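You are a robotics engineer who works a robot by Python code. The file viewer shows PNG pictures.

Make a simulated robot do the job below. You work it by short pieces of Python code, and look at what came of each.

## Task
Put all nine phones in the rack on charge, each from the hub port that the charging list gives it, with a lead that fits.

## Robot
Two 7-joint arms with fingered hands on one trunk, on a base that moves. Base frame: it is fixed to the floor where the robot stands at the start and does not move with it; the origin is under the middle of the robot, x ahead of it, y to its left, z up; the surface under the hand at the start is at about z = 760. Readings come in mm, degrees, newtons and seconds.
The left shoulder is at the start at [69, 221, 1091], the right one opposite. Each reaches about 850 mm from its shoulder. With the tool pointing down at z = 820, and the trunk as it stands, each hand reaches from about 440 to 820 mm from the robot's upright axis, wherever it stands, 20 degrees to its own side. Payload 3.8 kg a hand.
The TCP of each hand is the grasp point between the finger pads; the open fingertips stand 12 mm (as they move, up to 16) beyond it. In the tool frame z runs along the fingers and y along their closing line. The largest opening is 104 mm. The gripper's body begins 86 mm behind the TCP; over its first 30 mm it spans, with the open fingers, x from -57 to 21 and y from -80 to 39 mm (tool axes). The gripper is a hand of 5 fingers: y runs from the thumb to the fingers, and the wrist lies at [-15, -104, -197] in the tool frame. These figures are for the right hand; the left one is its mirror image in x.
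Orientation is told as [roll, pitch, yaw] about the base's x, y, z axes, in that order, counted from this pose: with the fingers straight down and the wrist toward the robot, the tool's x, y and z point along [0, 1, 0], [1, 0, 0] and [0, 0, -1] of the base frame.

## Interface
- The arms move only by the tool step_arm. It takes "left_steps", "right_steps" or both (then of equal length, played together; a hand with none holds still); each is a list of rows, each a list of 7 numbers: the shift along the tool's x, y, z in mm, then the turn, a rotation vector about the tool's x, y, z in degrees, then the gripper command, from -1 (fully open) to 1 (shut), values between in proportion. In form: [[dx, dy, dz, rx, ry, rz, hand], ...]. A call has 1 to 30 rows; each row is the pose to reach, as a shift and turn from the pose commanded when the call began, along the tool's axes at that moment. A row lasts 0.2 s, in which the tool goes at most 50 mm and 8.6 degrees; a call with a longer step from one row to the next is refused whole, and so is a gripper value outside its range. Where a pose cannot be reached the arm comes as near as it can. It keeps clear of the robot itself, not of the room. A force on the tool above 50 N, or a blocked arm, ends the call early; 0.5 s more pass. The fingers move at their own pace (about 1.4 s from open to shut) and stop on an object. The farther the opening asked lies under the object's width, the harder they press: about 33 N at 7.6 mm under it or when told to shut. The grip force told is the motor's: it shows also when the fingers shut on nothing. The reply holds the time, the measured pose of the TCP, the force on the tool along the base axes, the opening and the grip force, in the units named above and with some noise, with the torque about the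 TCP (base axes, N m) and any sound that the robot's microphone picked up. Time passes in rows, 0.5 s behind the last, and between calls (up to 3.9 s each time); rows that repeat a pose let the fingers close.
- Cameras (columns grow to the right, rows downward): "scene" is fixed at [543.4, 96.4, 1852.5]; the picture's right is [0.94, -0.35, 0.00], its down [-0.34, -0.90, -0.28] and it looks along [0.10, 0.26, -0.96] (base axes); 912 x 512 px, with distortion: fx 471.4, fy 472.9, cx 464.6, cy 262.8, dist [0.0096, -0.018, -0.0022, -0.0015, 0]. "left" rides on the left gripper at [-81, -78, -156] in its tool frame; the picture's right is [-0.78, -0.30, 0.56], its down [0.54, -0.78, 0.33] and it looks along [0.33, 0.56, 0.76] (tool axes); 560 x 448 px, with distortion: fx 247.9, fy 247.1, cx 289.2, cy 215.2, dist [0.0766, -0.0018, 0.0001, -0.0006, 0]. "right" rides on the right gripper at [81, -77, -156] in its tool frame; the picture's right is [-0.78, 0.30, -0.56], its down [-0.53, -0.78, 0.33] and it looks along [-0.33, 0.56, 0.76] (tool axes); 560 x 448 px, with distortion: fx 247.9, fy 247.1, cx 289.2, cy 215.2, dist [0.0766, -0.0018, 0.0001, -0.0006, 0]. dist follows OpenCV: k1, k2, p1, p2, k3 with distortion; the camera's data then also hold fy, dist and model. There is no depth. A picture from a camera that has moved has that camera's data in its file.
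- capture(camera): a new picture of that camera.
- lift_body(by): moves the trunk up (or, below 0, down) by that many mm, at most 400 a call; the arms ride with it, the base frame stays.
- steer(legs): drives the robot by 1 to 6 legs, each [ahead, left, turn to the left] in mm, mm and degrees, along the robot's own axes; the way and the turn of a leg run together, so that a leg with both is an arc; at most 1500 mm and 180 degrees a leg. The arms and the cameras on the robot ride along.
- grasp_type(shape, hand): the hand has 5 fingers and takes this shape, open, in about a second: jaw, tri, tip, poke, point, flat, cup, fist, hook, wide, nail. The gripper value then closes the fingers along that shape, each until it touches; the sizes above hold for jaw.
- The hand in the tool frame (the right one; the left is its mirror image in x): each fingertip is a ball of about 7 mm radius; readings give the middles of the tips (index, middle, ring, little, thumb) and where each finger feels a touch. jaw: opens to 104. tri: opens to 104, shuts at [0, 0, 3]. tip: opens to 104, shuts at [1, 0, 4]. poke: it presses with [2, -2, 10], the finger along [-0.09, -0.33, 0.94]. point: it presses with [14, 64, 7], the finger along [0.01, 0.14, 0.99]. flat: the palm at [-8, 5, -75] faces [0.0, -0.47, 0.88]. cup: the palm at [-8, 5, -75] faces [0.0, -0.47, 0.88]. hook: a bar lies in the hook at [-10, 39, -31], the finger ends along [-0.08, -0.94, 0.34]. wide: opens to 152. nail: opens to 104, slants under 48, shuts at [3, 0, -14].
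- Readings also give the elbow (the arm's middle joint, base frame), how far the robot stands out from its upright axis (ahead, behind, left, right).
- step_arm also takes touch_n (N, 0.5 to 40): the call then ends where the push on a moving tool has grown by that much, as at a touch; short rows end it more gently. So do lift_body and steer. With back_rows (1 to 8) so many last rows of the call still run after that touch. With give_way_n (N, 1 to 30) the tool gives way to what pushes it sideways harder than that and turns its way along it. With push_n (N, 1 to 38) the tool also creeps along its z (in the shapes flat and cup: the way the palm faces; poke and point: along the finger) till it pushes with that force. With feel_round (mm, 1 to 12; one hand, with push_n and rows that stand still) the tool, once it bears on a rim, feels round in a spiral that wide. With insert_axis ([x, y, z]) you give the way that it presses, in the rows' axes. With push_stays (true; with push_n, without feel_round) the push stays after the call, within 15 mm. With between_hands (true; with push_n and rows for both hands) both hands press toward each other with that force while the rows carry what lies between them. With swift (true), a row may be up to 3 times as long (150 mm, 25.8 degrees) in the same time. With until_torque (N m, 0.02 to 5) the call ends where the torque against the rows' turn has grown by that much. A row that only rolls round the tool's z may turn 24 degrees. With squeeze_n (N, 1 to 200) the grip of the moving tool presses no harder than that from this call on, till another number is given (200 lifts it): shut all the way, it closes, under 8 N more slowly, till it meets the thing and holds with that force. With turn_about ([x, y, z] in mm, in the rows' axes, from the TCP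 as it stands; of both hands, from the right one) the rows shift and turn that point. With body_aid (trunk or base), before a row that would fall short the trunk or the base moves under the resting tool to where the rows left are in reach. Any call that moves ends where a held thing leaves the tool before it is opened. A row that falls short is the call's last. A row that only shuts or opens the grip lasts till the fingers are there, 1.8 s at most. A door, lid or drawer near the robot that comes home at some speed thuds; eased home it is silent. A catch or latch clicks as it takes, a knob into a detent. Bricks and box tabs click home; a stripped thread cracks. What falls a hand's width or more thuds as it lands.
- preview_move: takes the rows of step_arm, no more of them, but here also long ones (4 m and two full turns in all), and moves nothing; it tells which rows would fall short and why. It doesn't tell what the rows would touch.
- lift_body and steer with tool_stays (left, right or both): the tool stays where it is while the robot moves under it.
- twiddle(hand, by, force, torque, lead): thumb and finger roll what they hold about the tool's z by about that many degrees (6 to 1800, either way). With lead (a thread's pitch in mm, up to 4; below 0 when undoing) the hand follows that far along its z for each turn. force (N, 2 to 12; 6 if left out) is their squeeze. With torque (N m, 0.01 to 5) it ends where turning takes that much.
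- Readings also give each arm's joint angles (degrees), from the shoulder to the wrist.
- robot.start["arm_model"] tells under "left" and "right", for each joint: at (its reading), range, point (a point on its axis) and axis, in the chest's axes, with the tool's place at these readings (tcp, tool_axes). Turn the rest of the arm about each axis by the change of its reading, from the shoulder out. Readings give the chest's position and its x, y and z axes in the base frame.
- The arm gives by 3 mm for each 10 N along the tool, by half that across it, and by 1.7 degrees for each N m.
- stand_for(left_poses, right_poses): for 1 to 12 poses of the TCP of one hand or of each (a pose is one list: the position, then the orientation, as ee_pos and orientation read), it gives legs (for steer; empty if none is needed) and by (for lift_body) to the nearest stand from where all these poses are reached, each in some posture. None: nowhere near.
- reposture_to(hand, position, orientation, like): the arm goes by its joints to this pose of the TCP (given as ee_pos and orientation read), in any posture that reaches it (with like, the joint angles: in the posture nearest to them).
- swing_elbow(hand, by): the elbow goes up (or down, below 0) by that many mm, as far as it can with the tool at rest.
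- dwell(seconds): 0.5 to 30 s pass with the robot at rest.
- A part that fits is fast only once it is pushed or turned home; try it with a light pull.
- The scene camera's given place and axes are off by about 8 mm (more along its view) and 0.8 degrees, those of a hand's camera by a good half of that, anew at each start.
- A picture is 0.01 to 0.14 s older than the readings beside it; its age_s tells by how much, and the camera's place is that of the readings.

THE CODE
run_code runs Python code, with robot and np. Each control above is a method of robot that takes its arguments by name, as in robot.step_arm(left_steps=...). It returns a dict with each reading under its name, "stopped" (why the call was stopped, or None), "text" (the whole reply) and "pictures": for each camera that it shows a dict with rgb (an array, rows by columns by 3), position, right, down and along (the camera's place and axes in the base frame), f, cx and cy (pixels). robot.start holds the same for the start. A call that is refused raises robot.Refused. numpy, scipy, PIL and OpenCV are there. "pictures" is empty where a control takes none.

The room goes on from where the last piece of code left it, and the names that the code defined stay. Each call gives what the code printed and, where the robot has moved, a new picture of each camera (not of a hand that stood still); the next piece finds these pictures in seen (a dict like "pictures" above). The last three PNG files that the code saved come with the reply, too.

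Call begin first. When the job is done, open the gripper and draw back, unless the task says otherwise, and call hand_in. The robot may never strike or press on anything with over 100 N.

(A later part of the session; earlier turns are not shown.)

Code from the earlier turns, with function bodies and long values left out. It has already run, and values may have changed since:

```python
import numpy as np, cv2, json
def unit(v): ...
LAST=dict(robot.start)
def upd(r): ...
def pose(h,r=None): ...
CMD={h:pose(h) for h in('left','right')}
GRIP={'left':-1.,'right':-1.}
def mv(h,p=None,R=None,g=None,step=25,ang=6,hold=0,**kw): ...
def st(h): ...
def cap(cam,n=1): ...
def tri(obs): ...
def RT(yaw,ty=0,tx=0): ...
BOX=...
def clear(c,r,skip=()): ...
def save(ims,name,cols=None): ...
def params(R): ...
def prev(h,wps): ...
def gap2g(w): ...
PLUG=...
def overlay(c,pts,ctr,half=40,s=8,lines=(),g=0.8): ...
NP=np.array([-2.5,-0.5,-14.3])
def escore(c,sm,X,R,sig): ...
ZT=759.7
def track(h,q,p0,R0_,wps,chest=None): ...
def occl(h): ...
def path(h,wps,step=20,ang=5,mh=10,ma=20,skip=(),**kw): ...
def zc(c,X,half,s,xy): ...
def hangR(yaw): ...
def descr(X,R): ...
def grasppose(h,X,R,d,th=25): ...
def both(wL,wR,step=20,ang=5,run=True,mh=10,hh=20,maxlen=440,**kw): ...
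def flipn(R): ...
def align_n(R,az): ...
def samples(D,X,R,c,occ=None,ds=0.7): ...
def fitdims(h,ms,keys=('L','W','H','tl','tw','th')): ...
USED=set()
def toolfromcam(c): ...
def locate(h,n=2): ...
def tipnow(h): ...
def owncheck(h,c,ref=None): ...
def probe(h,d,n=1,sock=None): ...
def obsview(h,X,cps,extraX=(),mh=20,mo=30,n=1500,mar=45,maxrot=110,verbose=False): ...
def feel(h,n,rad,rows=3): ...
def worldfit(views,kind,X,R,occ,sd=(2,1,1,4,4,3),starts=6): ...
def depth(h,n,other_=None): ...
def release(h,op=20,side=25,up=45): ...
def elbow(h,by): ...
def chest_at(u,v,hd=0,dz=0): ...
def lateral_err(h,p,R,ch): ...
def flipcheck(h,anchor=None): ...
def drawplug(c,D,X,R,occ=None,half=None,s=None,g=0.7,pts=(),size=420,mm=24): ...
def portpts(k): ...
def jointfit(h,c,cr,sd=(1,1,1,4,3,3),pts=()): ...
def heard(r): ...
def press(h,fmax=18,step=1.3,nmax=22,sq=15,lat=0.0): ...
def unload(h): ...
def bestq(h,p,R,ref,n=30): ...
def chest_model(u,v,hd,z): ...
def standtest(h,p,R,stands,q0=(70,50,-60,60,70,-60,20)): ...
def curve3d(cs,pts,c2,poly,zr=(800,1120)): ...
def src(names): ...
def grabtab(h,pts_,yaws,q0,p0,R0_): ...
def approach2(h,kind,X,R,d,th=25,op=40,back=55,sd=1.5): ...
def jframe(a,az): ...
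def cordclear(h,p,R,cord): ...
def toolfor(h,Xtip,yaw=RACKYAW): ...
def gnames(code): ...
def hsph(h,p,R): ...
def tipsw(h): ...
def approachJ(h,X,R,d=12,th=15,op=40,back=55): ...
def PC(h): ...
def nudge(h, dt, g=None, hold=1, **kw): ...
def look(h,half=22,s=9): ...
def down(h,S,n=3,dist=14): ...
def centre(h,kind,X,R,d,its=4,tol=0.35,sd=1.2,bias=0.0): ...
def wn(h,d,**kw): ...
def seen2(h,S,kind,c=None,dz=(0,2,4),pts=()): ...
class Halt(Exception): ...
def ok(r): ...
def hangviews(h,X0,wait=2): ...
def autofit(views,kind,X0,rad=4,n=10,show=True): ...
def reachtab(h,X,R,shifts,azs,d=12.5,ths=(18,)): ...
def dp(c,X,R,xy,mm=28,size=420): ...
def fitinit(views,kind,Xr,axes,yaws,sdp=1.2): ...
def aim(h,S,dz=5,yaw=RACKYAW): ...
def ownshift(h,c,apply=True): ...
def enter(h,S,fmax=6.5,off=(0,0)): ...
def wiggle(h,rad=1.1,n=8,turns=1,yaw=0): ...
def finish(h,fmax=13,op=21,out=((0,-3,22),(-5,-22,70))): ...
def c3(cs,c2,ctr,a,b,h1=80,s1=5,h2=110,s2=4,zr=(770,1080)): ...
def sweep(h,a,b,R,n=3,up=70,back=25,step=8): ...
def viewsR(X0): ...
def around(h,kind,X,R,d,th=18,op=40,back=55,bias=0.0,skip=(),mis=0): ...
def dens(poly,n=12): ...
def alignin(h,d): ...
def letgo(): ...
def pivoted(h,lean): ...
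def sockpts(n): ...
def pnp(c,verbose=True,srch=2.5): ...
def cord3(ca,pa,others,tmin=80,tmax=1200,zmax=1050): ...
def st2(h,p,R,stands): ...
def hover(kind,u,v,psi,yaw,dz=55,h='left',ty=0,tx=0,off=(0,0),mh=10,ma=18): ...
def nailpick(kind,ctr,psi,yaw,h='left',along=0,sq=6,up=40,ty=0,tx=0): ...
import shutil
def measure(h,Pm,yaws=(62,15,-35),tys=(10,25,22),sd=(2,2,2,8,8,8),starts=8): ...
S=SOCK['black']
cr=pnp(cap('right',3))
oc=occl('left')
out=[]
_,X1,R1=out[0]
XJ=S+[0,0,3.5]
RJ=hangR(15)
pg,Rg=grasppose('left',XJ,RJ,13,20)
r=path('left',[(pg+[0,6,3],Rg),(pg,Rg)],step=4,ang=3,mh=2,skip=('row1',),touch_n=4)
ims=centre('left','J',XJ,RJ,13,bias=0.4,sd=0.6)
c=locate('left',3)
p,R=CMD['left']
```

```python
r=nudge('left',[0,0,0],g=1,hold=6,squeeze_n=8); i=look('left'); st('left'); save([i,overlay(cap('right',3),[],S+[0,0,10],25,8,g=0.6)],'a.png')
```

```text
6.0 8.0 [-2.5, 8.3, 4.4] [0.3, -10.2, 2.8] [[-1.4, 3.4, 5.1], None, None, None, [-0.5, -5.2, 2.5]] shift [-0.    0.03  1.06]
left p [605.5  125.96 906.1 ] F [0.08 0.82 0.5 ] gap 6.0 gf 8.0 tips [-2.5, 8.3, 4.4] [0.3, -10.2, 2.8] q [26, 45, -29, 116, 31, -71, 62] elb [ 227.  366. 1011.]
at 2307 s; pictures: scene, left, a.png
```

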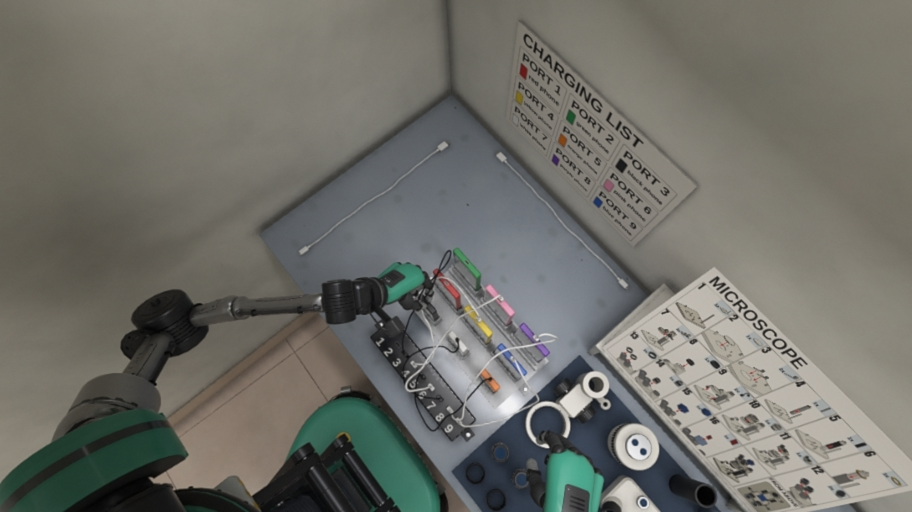

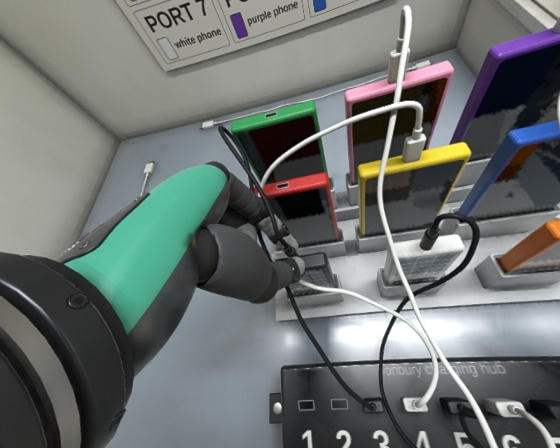

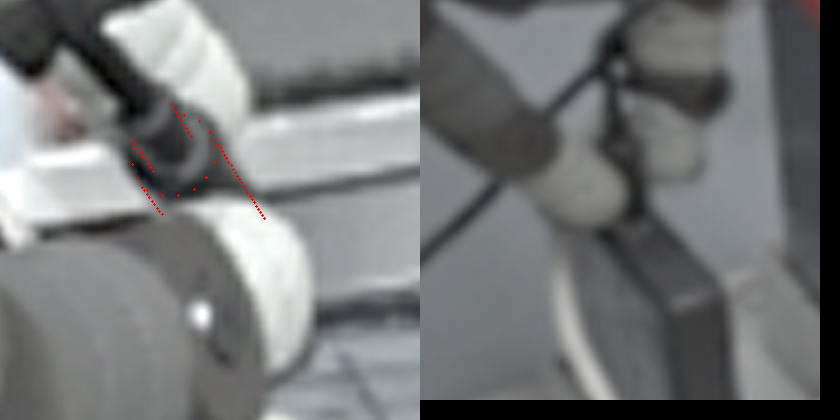

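```python
sn=press('left',fmax=13.5,sq=12,step=1.4,nmax=14); st('left'); c=locate('left'); p,R=CMD['left']; print(p+R@PC('left')-S)
save([overlay(c,[],S,40,5,g=0.6),overlay(cap('right',3),[],S+[0,0,10],25,8,g=0.6)],'a.png')
```

```text
[(905.8, 0.3), (905.1, 1.9), (904.6, 4.2), (903.3, 5.0), (902.8, 8.3), (903.5, 8.2), (903.3, 11.7), (899.5, 8.5, 'heard: snap')] F [-1.08  1.13  8.5 ] tips [-1.0, 7.3, 3.9] [-2.6, -9.9, 3.3] None
left p [606.85 125.58 899.5 ] F [-1.08  1.13  8.5 ] gap 5.2 gf 11.9 tips [-1.0, 7.3, 3.9] [-2.6, -9.9, 3.3] q [26, 45, -29, 115, 30, -69, 62] elb [ 225.  363. 1010.]
pnp ['red', 'green'] [-0.15  0.07 -0.02  0.    0.    0.02] rms 0.05
[ 1.08  0.32 10.27]
at 2313 s; pictures: scene, left, a.png
```

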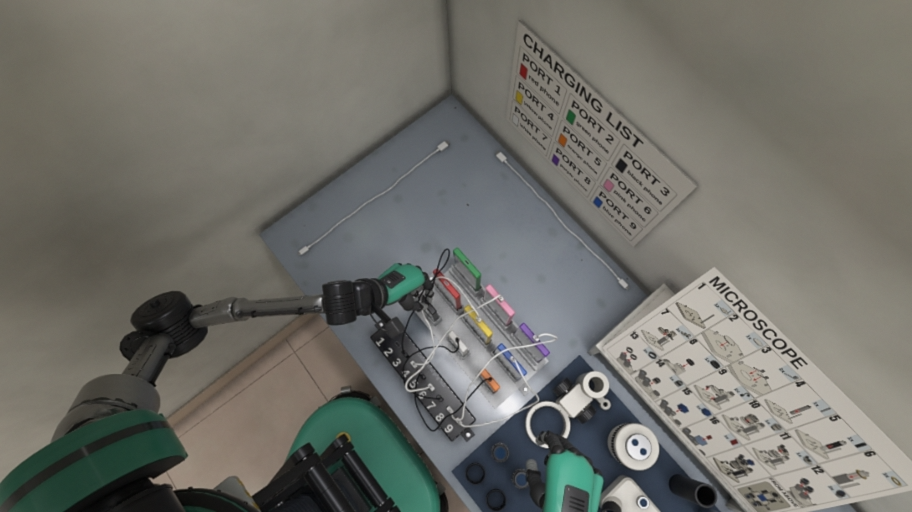

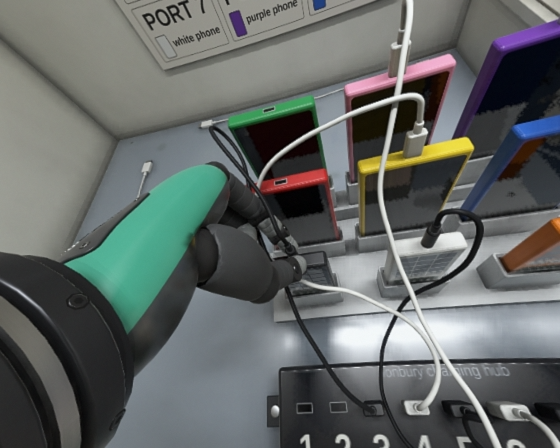

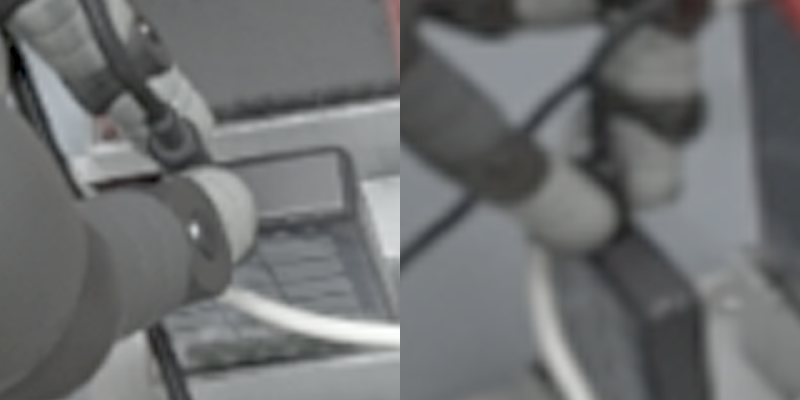

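```python
r=finish('left',fmax=8,op=26,out=((0,-6,14),(-4,-35,50),(-15,-90,110))); BOX['pblack']=([601,119,880],[611,129,916]); USED.add('black'); st('left')
cl=cap('left',3); cr=cap('right',2); cs=cap('scene',2); Xc=np.array([640,125,920.])
save([overlay(cl,[],S+[0,0,10],40,6,g=0.6),overlay(cl,[],Xc,120,2,g=0.7),overlay(cr,[],Xc,80,3,g=0.6),overlay(cs,[],Xc,60,4,g=0.7)],'a.png')
```

```text
last push [-1.08  1.13  8.5 ]
F [ 0.63 -0.01  0.7 ]
retreat None [0.51 0.24 0.3 ]
left p [ 590.44  216.22 1011.2 ] F [0.51 0.24 0.3 ] gap 29.0 gf 0.0 tips [0.2, 20.0, 3.9] [-0.3, -22.0, 2.6] q [26, 60, -12, 120, 54, -75, 55] elb [ 200.  422. 1073.]
at 2321 s; pictures: scene, left, a.png
```

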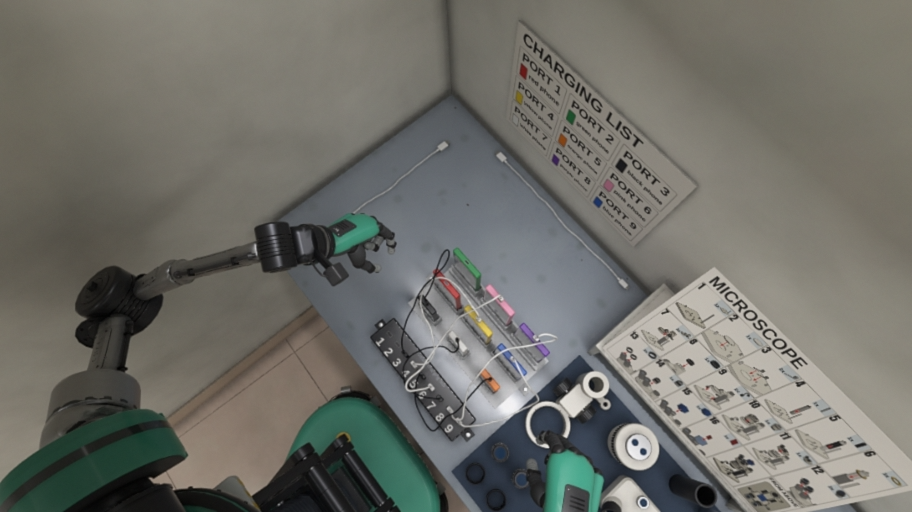

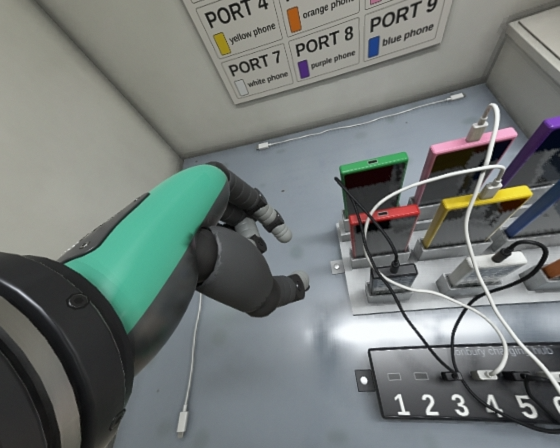

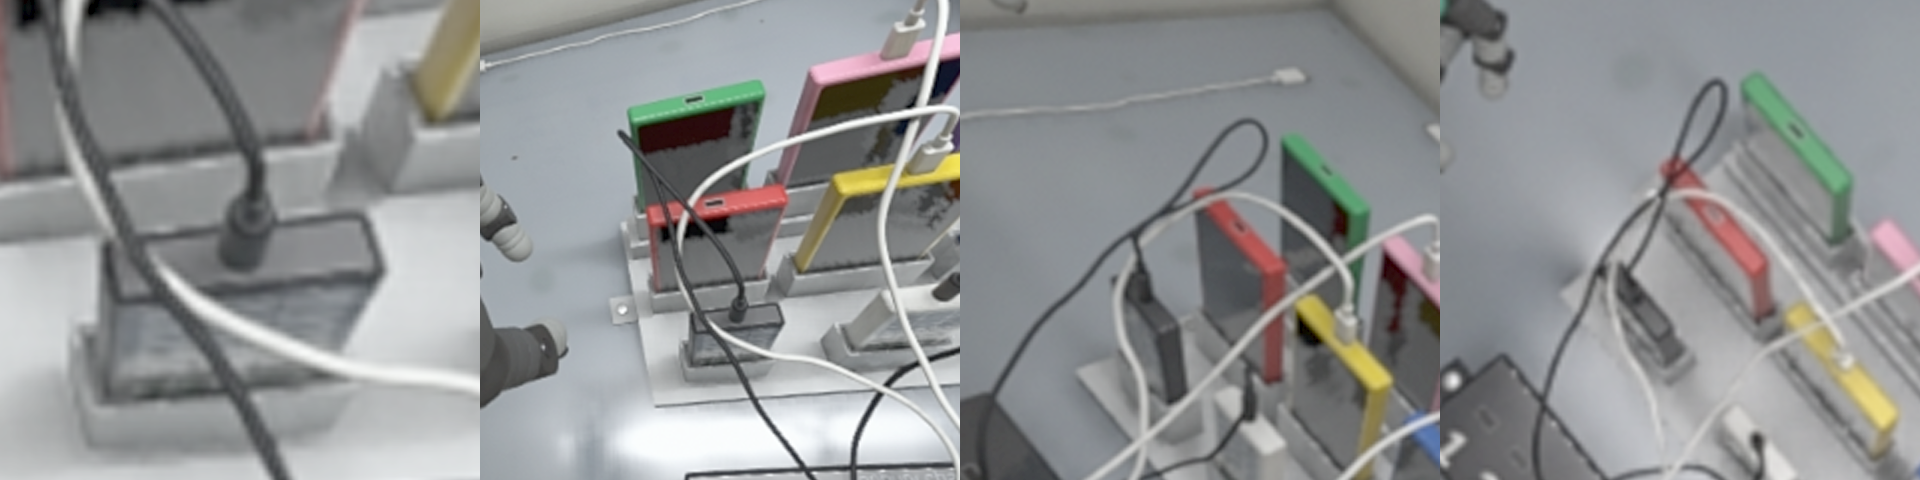

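```python
ok(path('left',[(np.array([540,340,960.]),RT(20,-5))],step=20,ang=6))
upd(robot.grasp_type(shape='nail',hand='left')); GRIP['left']=-1; mv('left',g=gap2g(22)); st('left')
for yaw in (90,80,70):
    R=RT(yaw); p=np.array([467.8,445,ZT])-R@NP
    wps=[(np.array([500,400,880.]),RT(55)),(p+[0,0,55],R),(p,R)]
    q,m,ba,em,pts=track('left',LAST['left_joint angles'],*CMD['left'],wps); print(yaw,np.round(q),round(m),ba,round(em,1),clear(*hsph('left',p,R),skip=('table',)),prev('left',wps)[:200])
print(robot.start['arm_model']['left'] if False else [ (j['range']) for j in robot.start['arm_model']['left']['joints']] if 'joints' in robot.start['arm_model']['left'] else '')
```

```text
left p [540.17 340.12 959.4 ] F [-0.3   0.64  0.3 ] gap 21.4 gf 0.1 tips [-1.3, 17.8, -13.5] [-1.8, -18.7, -14.9] q [-10, 70, 16, 122, 50, -70, 48] elb [ 124.  444. 1106.]
90 [ -1.  50. -10.  97.  12. -91. 104.] 18 (48.5, 'lwall', 12) 0.1 (54.0, 'lwall', 2) every row is in reach
left fingertips at the last pose, as now bent (base frame): [[285.0, 594.0, 759.0], [282.0, 569.0, 793.0], [268.0, 561.0, 801.0], [258.0, 556.0, 807.0], [298.0, 559.0, 761.0]]
80 [ -6.  52.  -8. 100.  12. -84.  98.] 22 (48.5, 'lwall', 12) 0.1 (54.9, 'lwall', 2) every row is in reach
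left fingertips at the last pose, as now bent (base frame): [[288.0, 595.0, 759.0], [281.0, 571.0, 793.0], [266.0, 565.0, 801.0], [255.0, 563.0, 807.0], [294.0, 558.0, 761.0]]
70 [-11.  54.  -5. 102.  13. -76.  92.] 22 (48.5, 'lwall', 12) 0.1 (57.2, 'lwall', 2) every row is in reach
left fingertips at the last pose, as now bent (base frame): [[291.0, 595.0, 759.0], [280.0, 573.0, 793.0], [264.0, 570.0, 801.0], [253.0, 569.0, 807.0], [291.0, 558.0, 761.0]]
at 2327 s; pictures: scene, left
```

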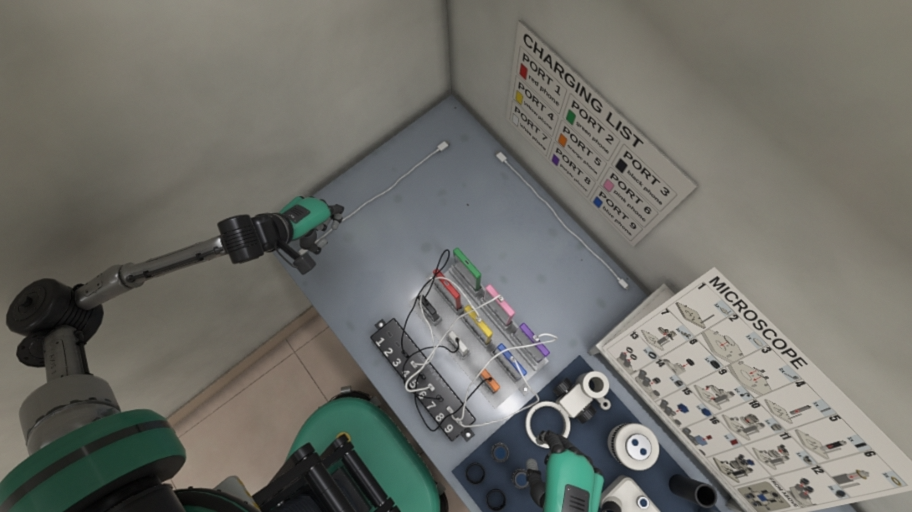

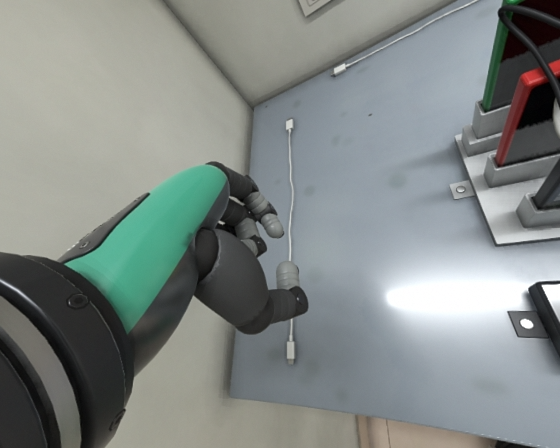

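```python
ok(path('left',[(np.array([500,400,880.]),RT(55))],step=18,ang=6))
res=hover('C',467.8,445,180,87,dz=50,off=(8,0)); print(res); shutil.copy('a.png','b.png')
if res is not None and np.linalg.norm(res[0][:2]-[467.8,445])<4:
    ctr,psi=res; r=nailpick('C',ctr,psi,88)
```

```text
plug centre [466.44 445.08 762.85] psi -179.9 score 1.33
left p [475.55 446.21 794.6 ] F [-0.12 -0.91 -0.6 ] gap 21.8 gf 0.1 tips [-1.3, 17.8, -13.5] [-1.8, -18.7, -14.9] q [-1, 53, -6, 103, 15, -95, 100] elb [ 135.  398. 1024.]
(array([466.44, 445.08, 762.85]), np.float64(-179.87479194541905))
touch z 752.8999999999999 gap 7.1
left p [462.26 444.7  790.8 ] F [ 0.67  0.4  -0.1 ] gap 6.6 gf 6.2 tips [-3.4, 8.7, -14.1] [-1.6, -13.0, -15.4] q [-4, 53, -4, 105, 14, -95, 102] elb [ 120.  399. 1023.]
at 2338 s; pictures: scene, left, b.png, a.png
```

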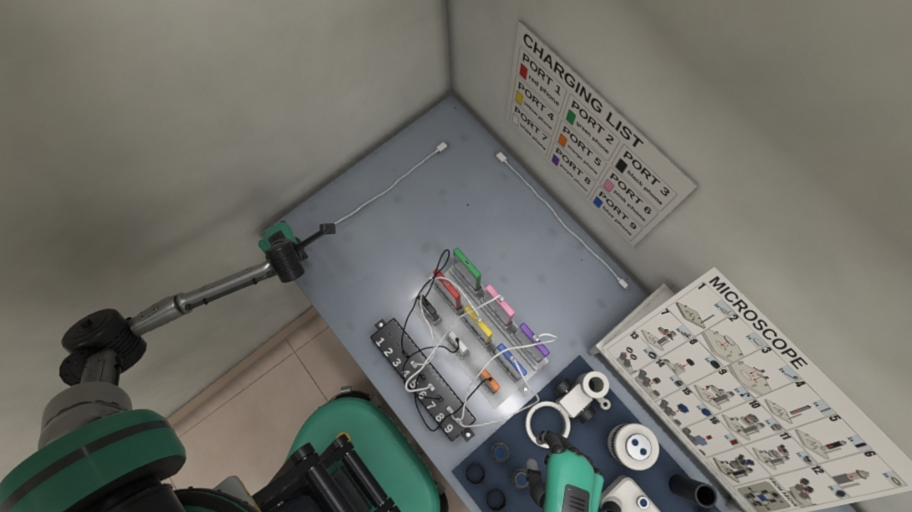

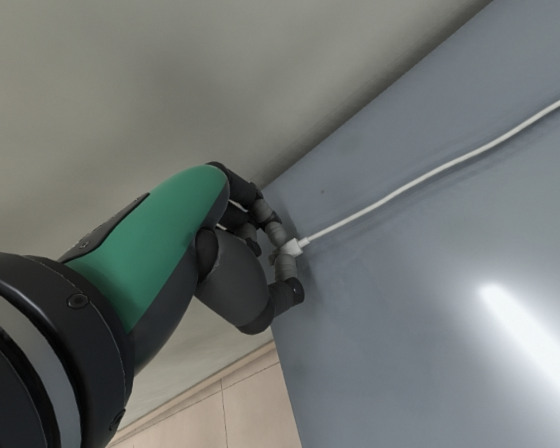

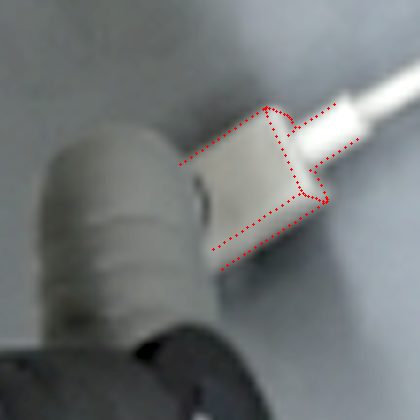

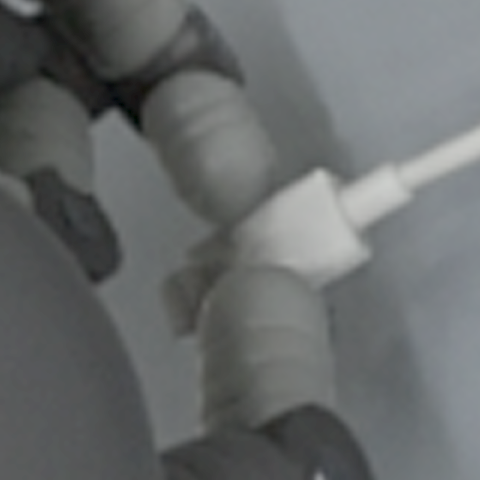

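```python
w=[(np.array([490,440,880.]),RT(75)),(np.array([590,420,1020.]),RT(50,5,-10)),(np.array([690,400,1140.]),RT(25,10,-20)),(np.array([705,380,1210.]),RT(10,10,-25))]
ok(path('left',w,step=13,ang=4)); st('left'); upd(robot.dwell(seconds=1))
ok(path('left',[(np.array([620,320,1300.]),RT(0,10,-30)),(np.array([500,235,1350.]),RT(0,10,-35))],step=11,ang=4)); st('left')
mv('right',g=gap2g(36))
ok(path('right',[(np.array([520,-100,1120.]),RT(25,15,-5)),(np.array([490,10,1090.]),RT(20,20))],step=22,ang=6)); st('right')
upd(robot.dwell(seconds=8))
```

```text
left p [ 706.1   381.72 1210.9 ] F [-0.38 -0.18 -0.1 ] gap 5.6 gf 5.8 tips [-4.0, 7.6, -14.7] [-1.6, -13.0, -15.4] q [63, 55, -20, 94, 38, -76, 15] elb [ 288.  402. 1131.]
left p [ 500.67  233.07 1348.9 ] F [ 0.69 -0.14  0.  ] gap 5.2 gf 6.0 tips [-3.5, 9.8, -13.9] [-1.6, -13.0, -15.4] q [77, 63, -11, 131, 61, -102, 31] elb [ 262.  426. 1190.]
right p [ 489.24   10.39 1090.5 ] F [0.07 0.19 0.4 ] gap 34.0 gf 0.1 tips [-0.1, 24.5, 4.6] [-0.3, -26.0, 2.1] q [117, 36, -99, 123, 76, -54, 82] elb [ 356. -427. 1296.]
at 2367 s; pictures: scene, right, left
```

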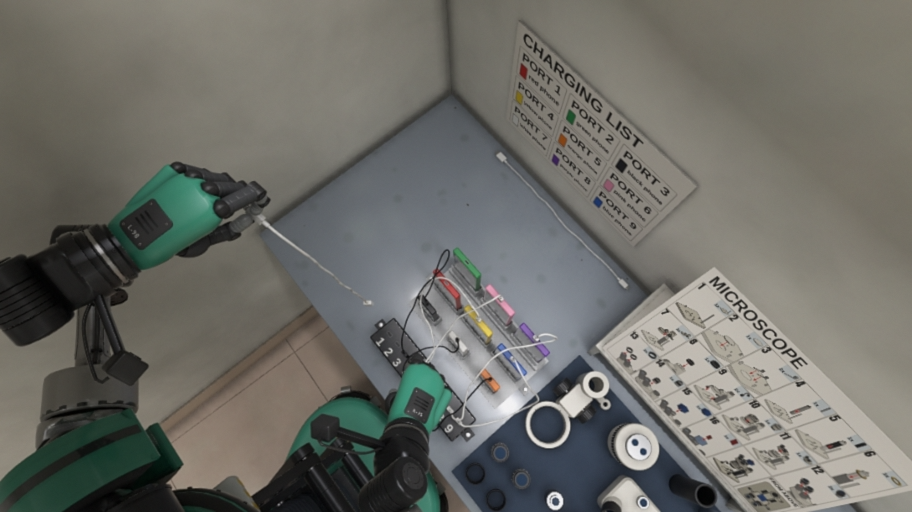

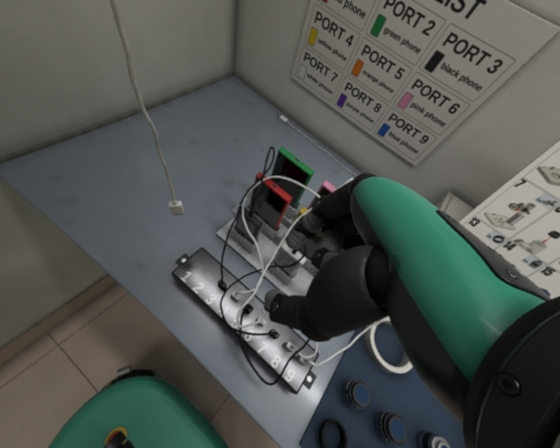

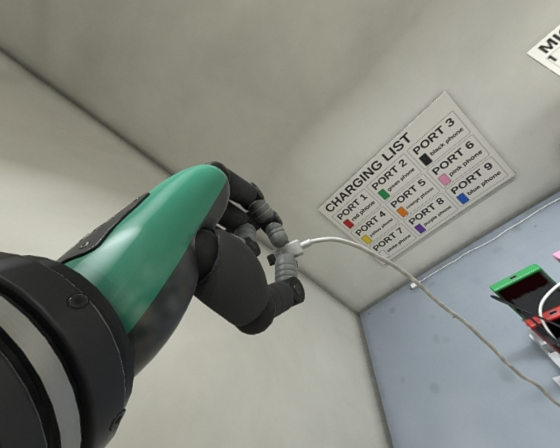

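```python
elbow('right',-90)
X0,e=tri([(cap('right'),(176,207)),(cap('scene'),(368,302))]); print(X0,e)
vs=hangviews('right',X0,wait=2)
XA,RA=autofit(list(vs),'A',X0); st('right'); st('left')
```

```text
None
right p [ 490.09   10.4  1090.5 ] F [-0.22  0.29  0.5 ] gap 34.0 gf 0.1 tips [-0.1, 24.5, 4.6] [-0.3, -26.0, 2.1] q [95, 36, -78, 123, 68, -70, 77] elb [ 378. -421. 1212.]
[516.49 190.1  933.38] [0.5, 0.3]
[(324, ' yaw 50.7'), (324, ' yaw 51.0'), (322, ' yaw 49.8')] 0.79
front [504.3 184.9 924.4] axis [ 0.06  0.03 -1.  ] yaw 50.6
right p [516.22 119.27 979.4 ] F [-0.82  0.08 -0.8 ] gap 34.0 gf 0.0 tips [-0.1, 24.5, 4.6] [-0.3, -26.0, 2.1] q [80, 17, -85, 106, 46, -64, 93] elb [ 403. -330. 1132.]
left p [ 499.66  234.7  1349.1 ] F [-0.7  -0.17  0.2 ] gap 5.3 gf 6.2 tips [-4.1, 8.9, -13.4] [-1.5, -12.6, -15.2] q [78, 64, -11, 131, 61, -101, 31] elb [ 259.  427. 1193.]
at 2376 s; pictures: scene, right, a.png
```

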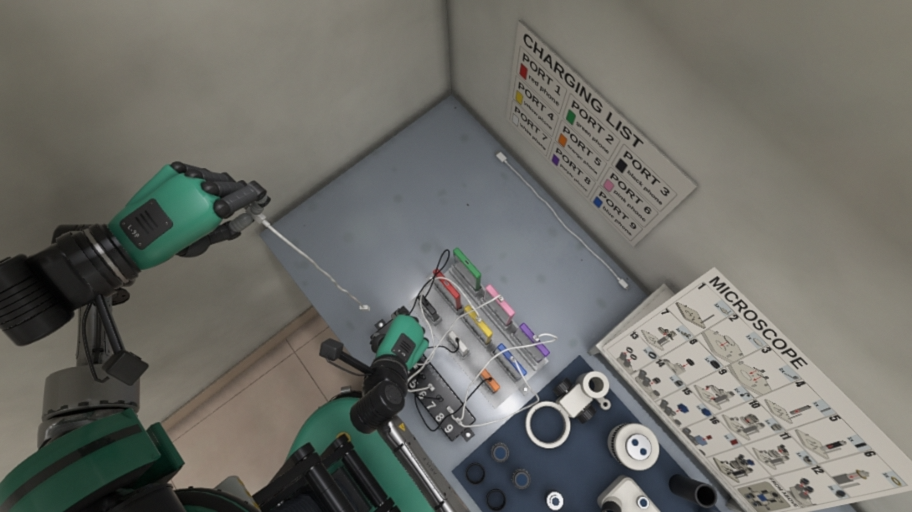

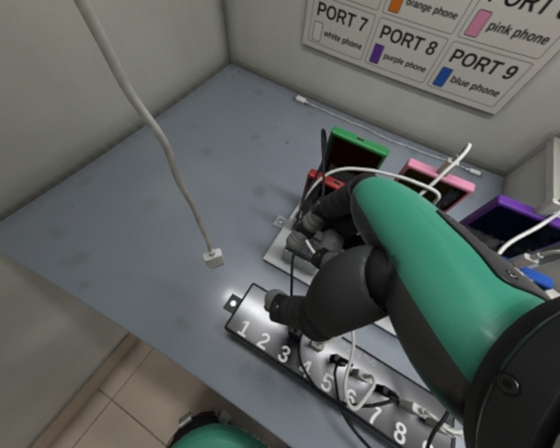

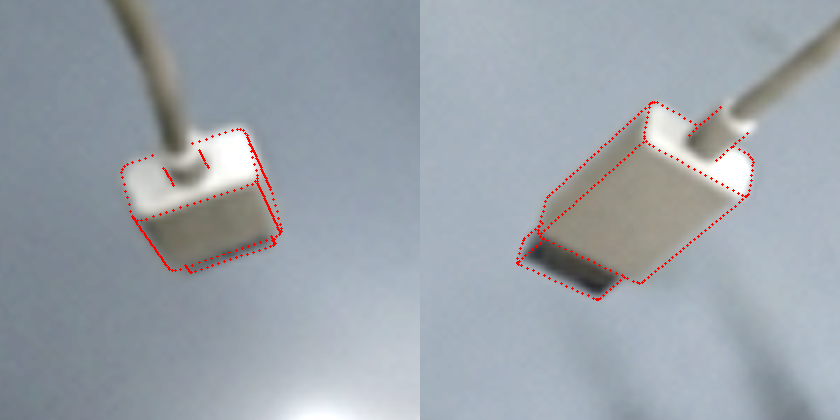

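```python
RA=align_n(RA,50); pg,Rg=grasppose('right',XA,RA,15.5,19); pre=pg-RA[:,1]*48+[0,0,8]
ok(path('right',[(pre+[0,-10,15],RT(35,20)),(pre,Rg)],step=15)); upd(robot.dwell(seconds=2)); v3=cap('right',2)
XA,RA=fitinit(list(vs)+[v3],'A',XA-RA[:,0]*PLUG['A']['L'],[RA[:,0]],[45,55]); RA=align_n(RA,50); st('right'); shutil.copy('a.png','b.png')
ims=around('right','A',XA,RA,15.5,th=19,back=48)
```

```text
[(465, 'front [504.1 184.7 924.4] axis [ 0.05  0.02 -1.  ] yaw 51.4'), (464, 'front [504.1 184.7 924.4] axis [ 0.05  0.02 -1.  ] yaw 51.1')]
right p [542.38 152.6  952.4 ] F [-0.23 -0.34  0.  ] gap 34.0 gf 0.1 tips [-0.1, 24.5, 4.6] [-0.3, -26.0, 2.1] q [82, 9, -87, 84, 74, -46, 30] elb [ 405. -292. 1139.]
grasp [504.21 183.96 943.02] [52.32 17.44 -3.03]
in [-0.04  0.37  0.89  0.35  0.61 -0.22] 0.74
off [-0.22  0.74 -0.72] score 0.77
off [-0.01  0.77  0.37] score 0.76
off [-0.03 -0.51 -0.07] score 0.73
right p [504.99 183.72 942.8 ] F [-0.38 -0.18 -0.9 ] gap 26.6 gf 0.1 tips [0.8, 19.7, 3.7] [-0.9, -19.9, 3.8] q [82, 5, -89, 85, 69, -46, 38] elb [ 408. -269. 1136.]
at 2386 s; pictures: scene, right, b.png, a.png
```

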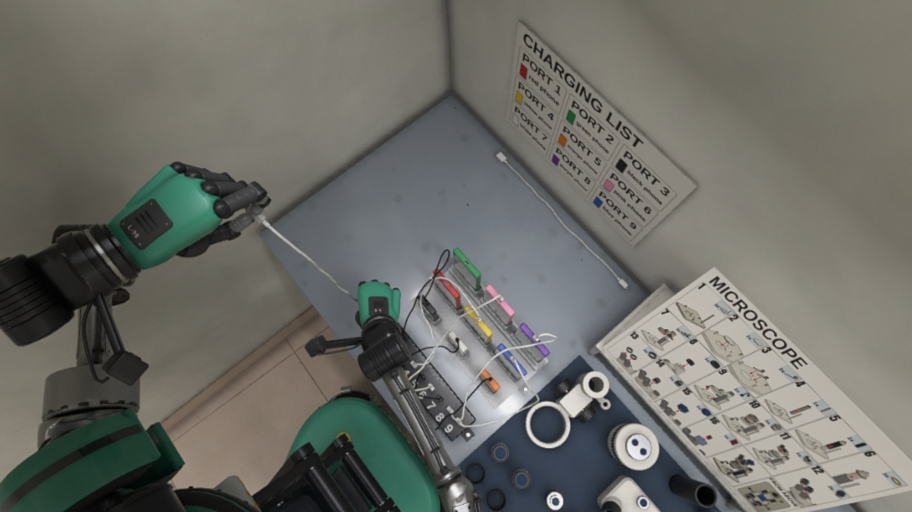

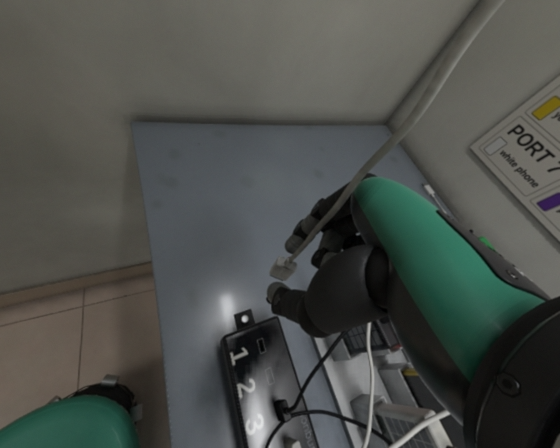

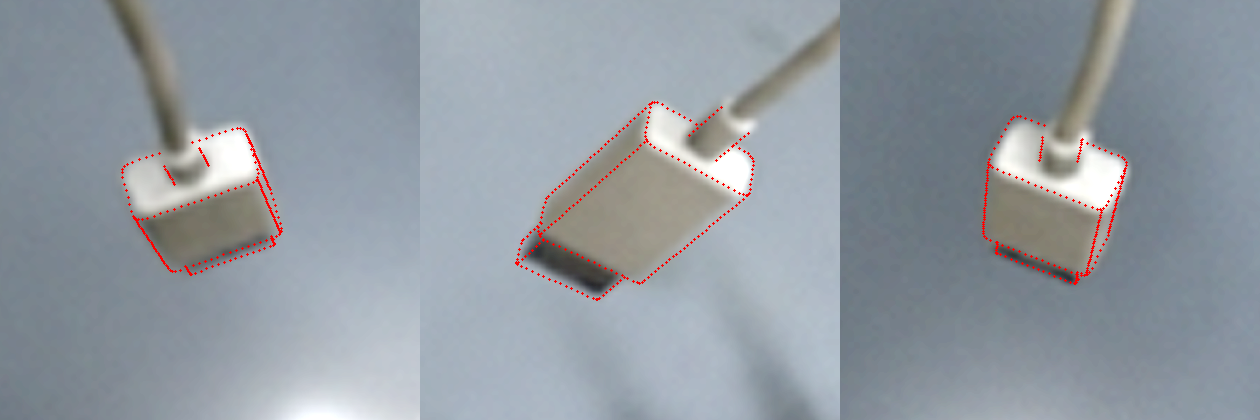

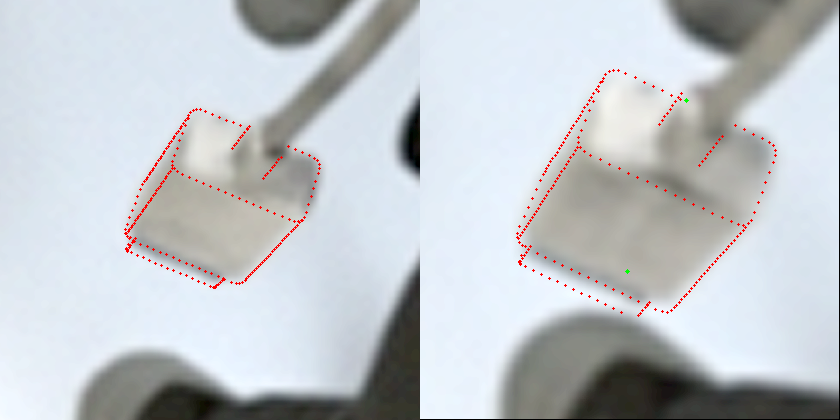

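```python
r=nudge('right',[0,0,0],g=1,hold=6,squeeze_n=7); save([look('right')],'a.png'); st('right'); alignin('right',15.5)
def swap2(yl=40):
    wL=[(np.array([525,265,1300.]),RT(0,0,-30)),(np.array([580,330,1210.]),RT(5,-18,-22)),(np.array([630,350,1070.]),RT(20,-42,-10))]
    y0=params(CMD['right'][1])[0]
    wR=[(np.array([495,135,1010.]),RT(np.clip(y0,20,62),15)),(np.array([515,70,1060.]),RT(48,5)),(np.array([550,70,1170.]),RT(45,-25))]
    ok(both(wL,wR,step=16,maxlen=418)); st('left'); st('right')
    if LAST['right_joint angles'][0]>118: elbow('right',-60)
    wL2=[(np.array([605,305,980.]),RT(yl-7,-58)),(np.array([550,240,940.]),RT(yl,-68))]
    wR2=[(np.array([560,135,1250.]),RT(62,-50)),(np.array([552,192,1305.]),RT(70,-62))]
    ok(both(wL2,wR2,step=14,maxlen=385)); st('left'); st('right')
def letgo2(op=40):
    mv('left',g=gap2g(op),hold=4); p,R=CMD['left']
    ok(path('left',[(p-R[:,2]*50,R),(p-R[:,2]*60+[10,50,20],RT(20,-40)),(np.array([525,360,1000.]),RT(-20,-5))],step=12,ang=5)); st('left'); st('right')
    upd(robot.grasp_type(shape='tip',hand='left')); GRIP['left']=-1; mv('left',g=gap2g(36),hold=3)
    upd(robot.dwell(seconds=12))
if LAST['right_finger_gap']>1.5: swap2(30)
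```

```text
6.3 7.8 [0.9, 9.2, 3.6] [0.4, -9.3, 1.9] [[1.7, 4.6, 2.7], None, None, None, [0.5, -3.9, 2.1]] shift [-0.   -0.1  -0.41]
right p [504.93 183.85 942.7 ] F [0.07 0.19 0.5 ] gap 6.3 gf 7.8 tips [0.9, 9.2, 3.6] [0.4, -9.3, 1.9] q [82, 5, -89, 85, 69, -46, 38] elb [ 408. -269. 1136.]
left p [ 628.8   351.83 1071.4 ] F [0.67 0.08 0.1 ] gap 5.2 gf 6.5 tips [-3.7, 8.0, -14.3] [-2.8, -12.8, -16.0] q [19, 38, 24, 106, 57, -75, 33] elb [204. 356. 998.]
right p [ 549.38   69.79 1170.6 ] F [-0.22 -0.03  0.5 ] gap 6.3 gf 6.5 tips [0.9, 9.2, 3.6] [0.4, -9.3, 1.9] q [116, 7, -85, 94, 69, -83, 36] elb [ 396. -282. 1312.]
left p [550.67 239.81 939.6 ] F [ 0.48  0.15 -0.3 ] gap 5.2 gf 5.5 tips [-3.7, 8.0, -14.3] [-2.8, -12.8, -16.0] q [-12, 12, 27, 119, 69, -51, 27] elb [ 65. 241. 929.]
right p [ 553.82  190.46 1303.9 ] F [0.64 0.3  0.3 ] gap 6.3 gf 7.0 tips [0.9, 9.2, 3.6] [0.4, -9.3, 1.9] q [131, -14, -86, 75, 60, -74, 6] elb [ 344. -174. 1370.]
at 2398 s; pictures: scene, right, left, a.png
```

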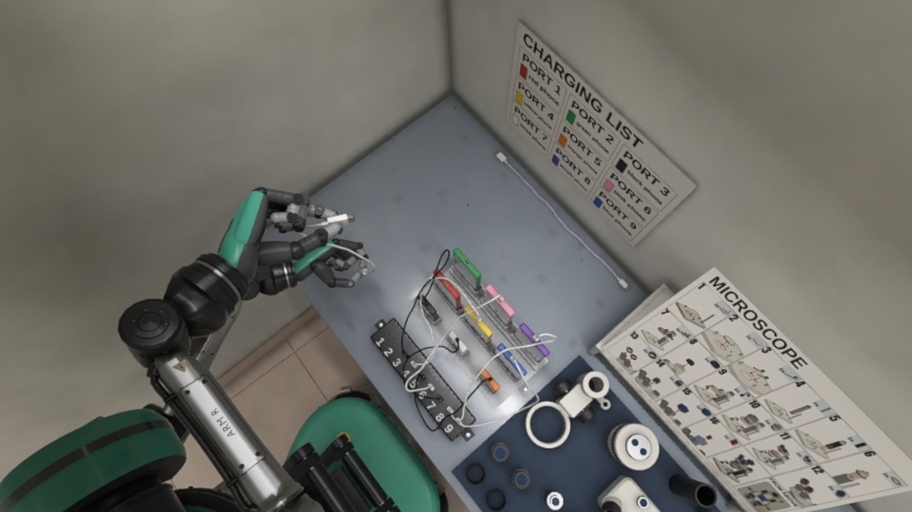

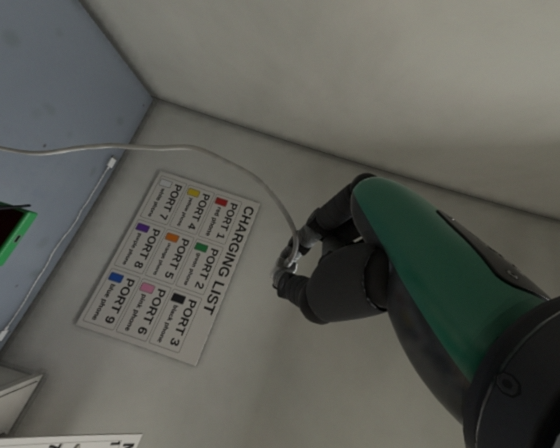

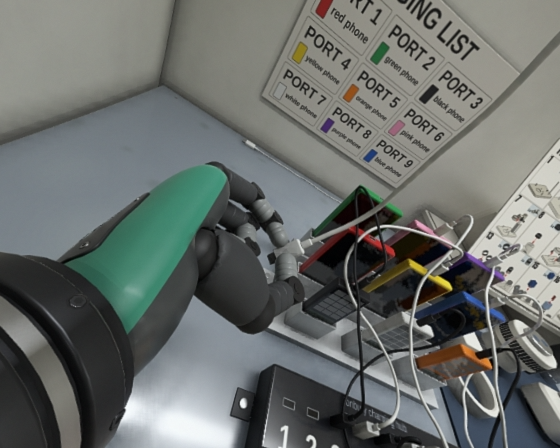

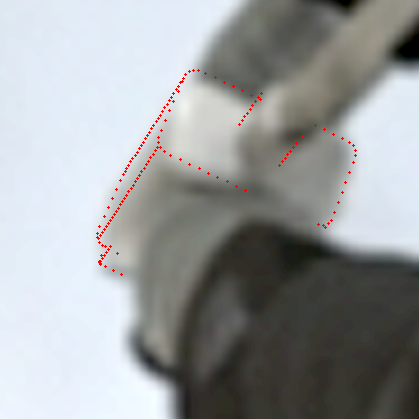

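```python
letgo2(38)
```

```text
left p [ 525.26  359.58 1000.  ] F [-0.79 -0.14 -0.7 ] gap 36.6 gf 0.1 tips [-2.4, 25.5, -13.4] [-1.9, -26.4, -14.4] q [-1, 60, 25, 109, 79, -80, -11] elb [ 137.  425. 1067.]
right p [ 553.69  191.88 1303.4 ] F [-0.23  1.14 -0.4 ] gap 6.2 gf 7.3 tips [0.9, 9.2, 3.6] [0.4, -9.3, 1.9] q [131, -14, -86, 75, 60, -74, 6] elb [ 343. -173. 1370.]
at 2420 s; pictures: scene, left
```

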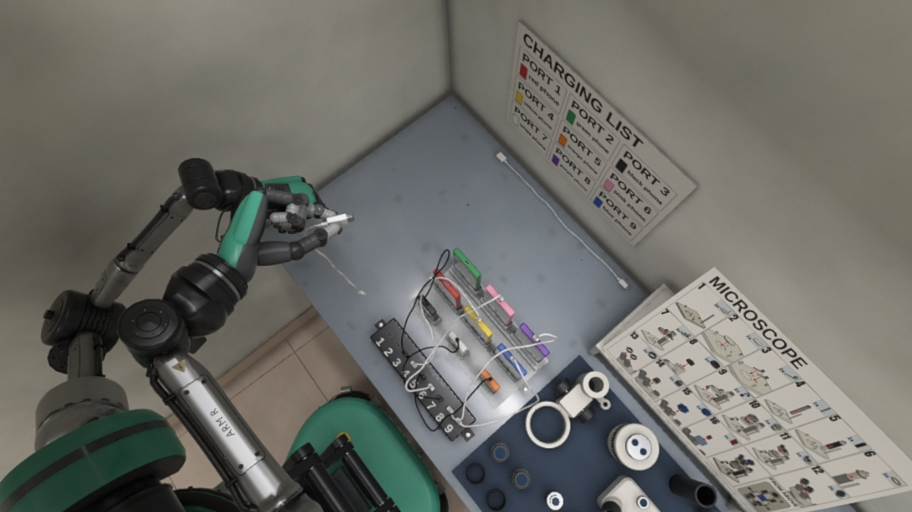

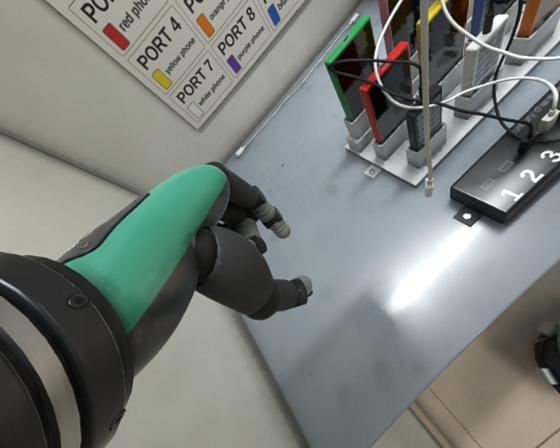

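```python
X0,e=tri([(cap('left'),(429,188)),(cap('scene'),(361,292))]); print(X0,e)
vs=hangviews('left',X0,wait=2)
save([overlay(v,[X0],X0,30,7,g=0.8) for v in vs],'b.png')
XC,RC=autofit(list(vs),'C',X0); st('left')
```

```text
[516.25 224.59 905.74] [0.7, 0.3]
[(297, ' yaw 33.6'), (285, ' yaw 37.0'), (280, '] yaw 6.7')] 0.91
front [511.6 231.6 917.3] axis [-0.23  0.43 -0.87] yaw 36.3
left p [515.99 296.62 948.5 ] F [0.26 0.44 0.1 ] gap 35.3 gf 0.1 tips [-1.1, 24.6, 4.6] [0.9, -25.6, 3.0] q [-1, 50, 21, 107, 83, -79, 2] elb [ 132.  402. 1022.]
at 2426 s; pictures: scene, left, b.png, a.png
```

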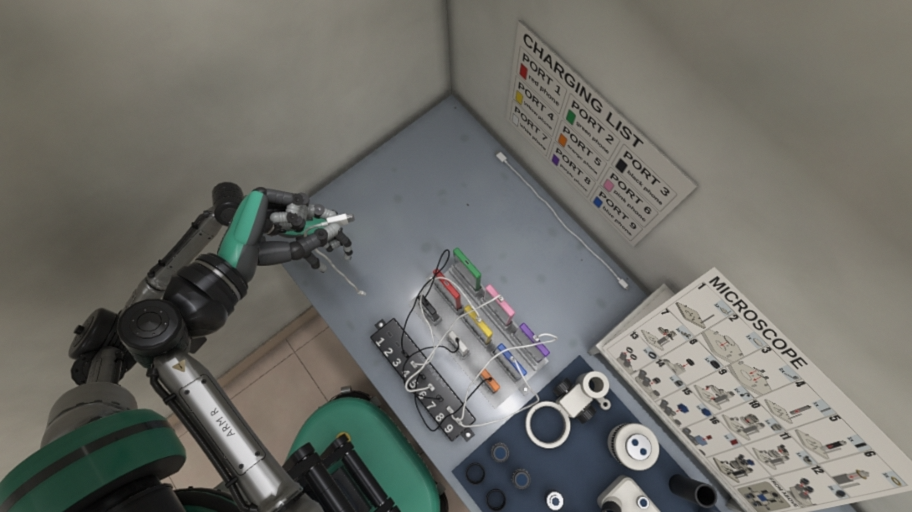

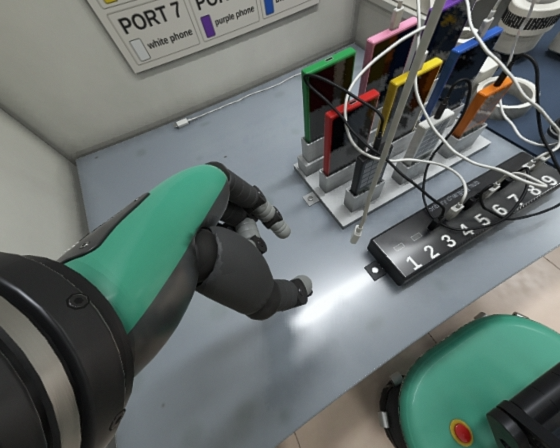

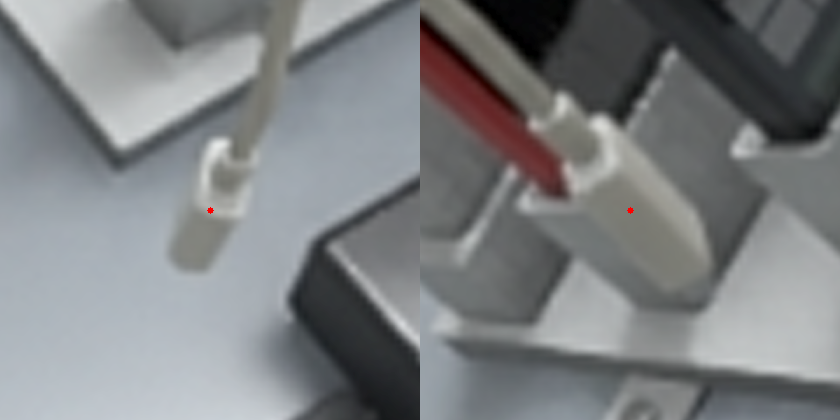

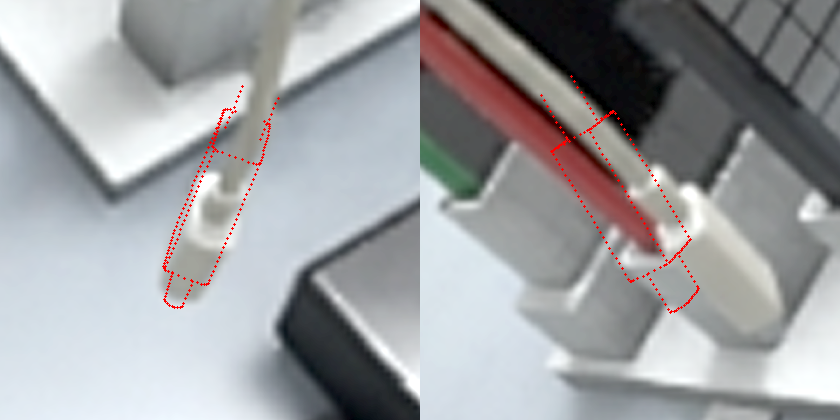

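```python
Xr,e1=tri([(vs[0],zc(vs[0],X0,30,7,(226,180))),(vs[1],zc(vs[1],X0,30,7,(167,160)))])
Xf,e2=tri([(vs[0],zc(vs[0],X0,30,7,(195,238))),(vs[1],zc(vs[1],X0,30,7,(262,256)))]); print(Xr,e1,Xf,e2,np.linalg.norm(Xf-Xr),unit(Xf-Xr))
XC,RC=fitinit(list(vs),'C',Xr,[unit(Xf-Xr)],[0,20,40,60,90,130]); print(descr(XC,RC))
```

```text
[515.79 223.74 914.98] [0.0, 0.0] [517.17 224.46 894.89] [0.3, 0.4] 20.155014571475064 [ 0.07  0.04 -1.  ]
[(293, 'front [517.5 223.8 894.6] axis [-0.03  0.09 -0.99] yaw 37.9'), (281, 'front [517.3 223.8 894.7] axis [-0.04  0.09 -0.99] yaw 36.3'), (256, 'front [517.1 226.7 895.1] axis [-0.02  0.18 -0.98] yaw -7.1')]
front [517.5 223.8 894.6] axis [-0.03  0.09 -0.99] yaw 37.9
at 2426 s; pictures: a.png
```

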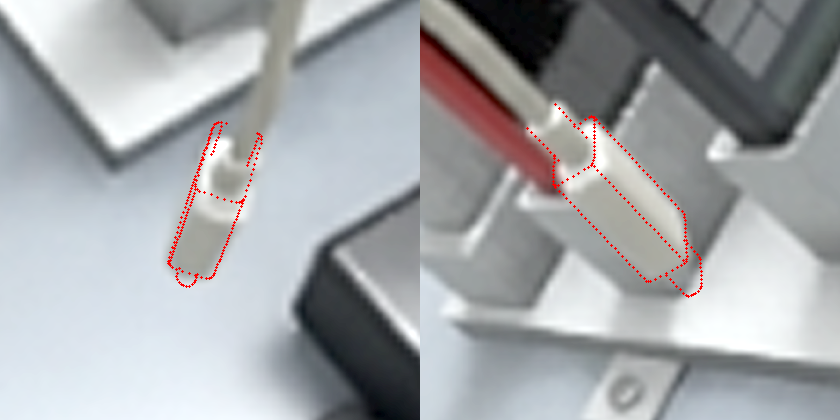

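```python
RC=jframe(unit(Xf-Xr),37); XC=Xr+RC[:,0]*PLUG['C']['L']; pg,Rg=grasppose('left',XC,RC,12.5,19); pre=pg+RC[:,1]*45+[0,0,8]
ok(path('left',[(pre+[0,15,20],RT(15,-20,0)),(pre,Rg)],step=15,ang=6)); v3=cap('left',3)
XC,RC=fitinit(list(vs)+[v3],'C',Xr,[unit(Xf-Xr)],[25,37,50],sdp=0.7); RC=align_n(RC,37); st('left')
```

```text
[(354, 'front [517.5 224.  895.1] axis [ 0.08  0.03 -1.  ] yaw 40.3'), (350, 'front [517.4 224.  895.1] axis [ 0.07  0.03 -1.  ] yaw 37.9'), (337, 'front [517.2 224.  895.2] axis [ 0.04  0.01 -1.  ] yaw 35.3')]
left p [490.06 261.3  918.8 ] F [-0.35 -1.57 -0.1 ] gap 35.4 gf 0.1 tips [-1.1, 24.6, 4.6] [0.9, -25.6, 3.0] q [-19, 33, 15, 141, 16, -76, 59] elb [ 51. 329. 969.]
at 2428 s; pictures: scene, left, a.png
```

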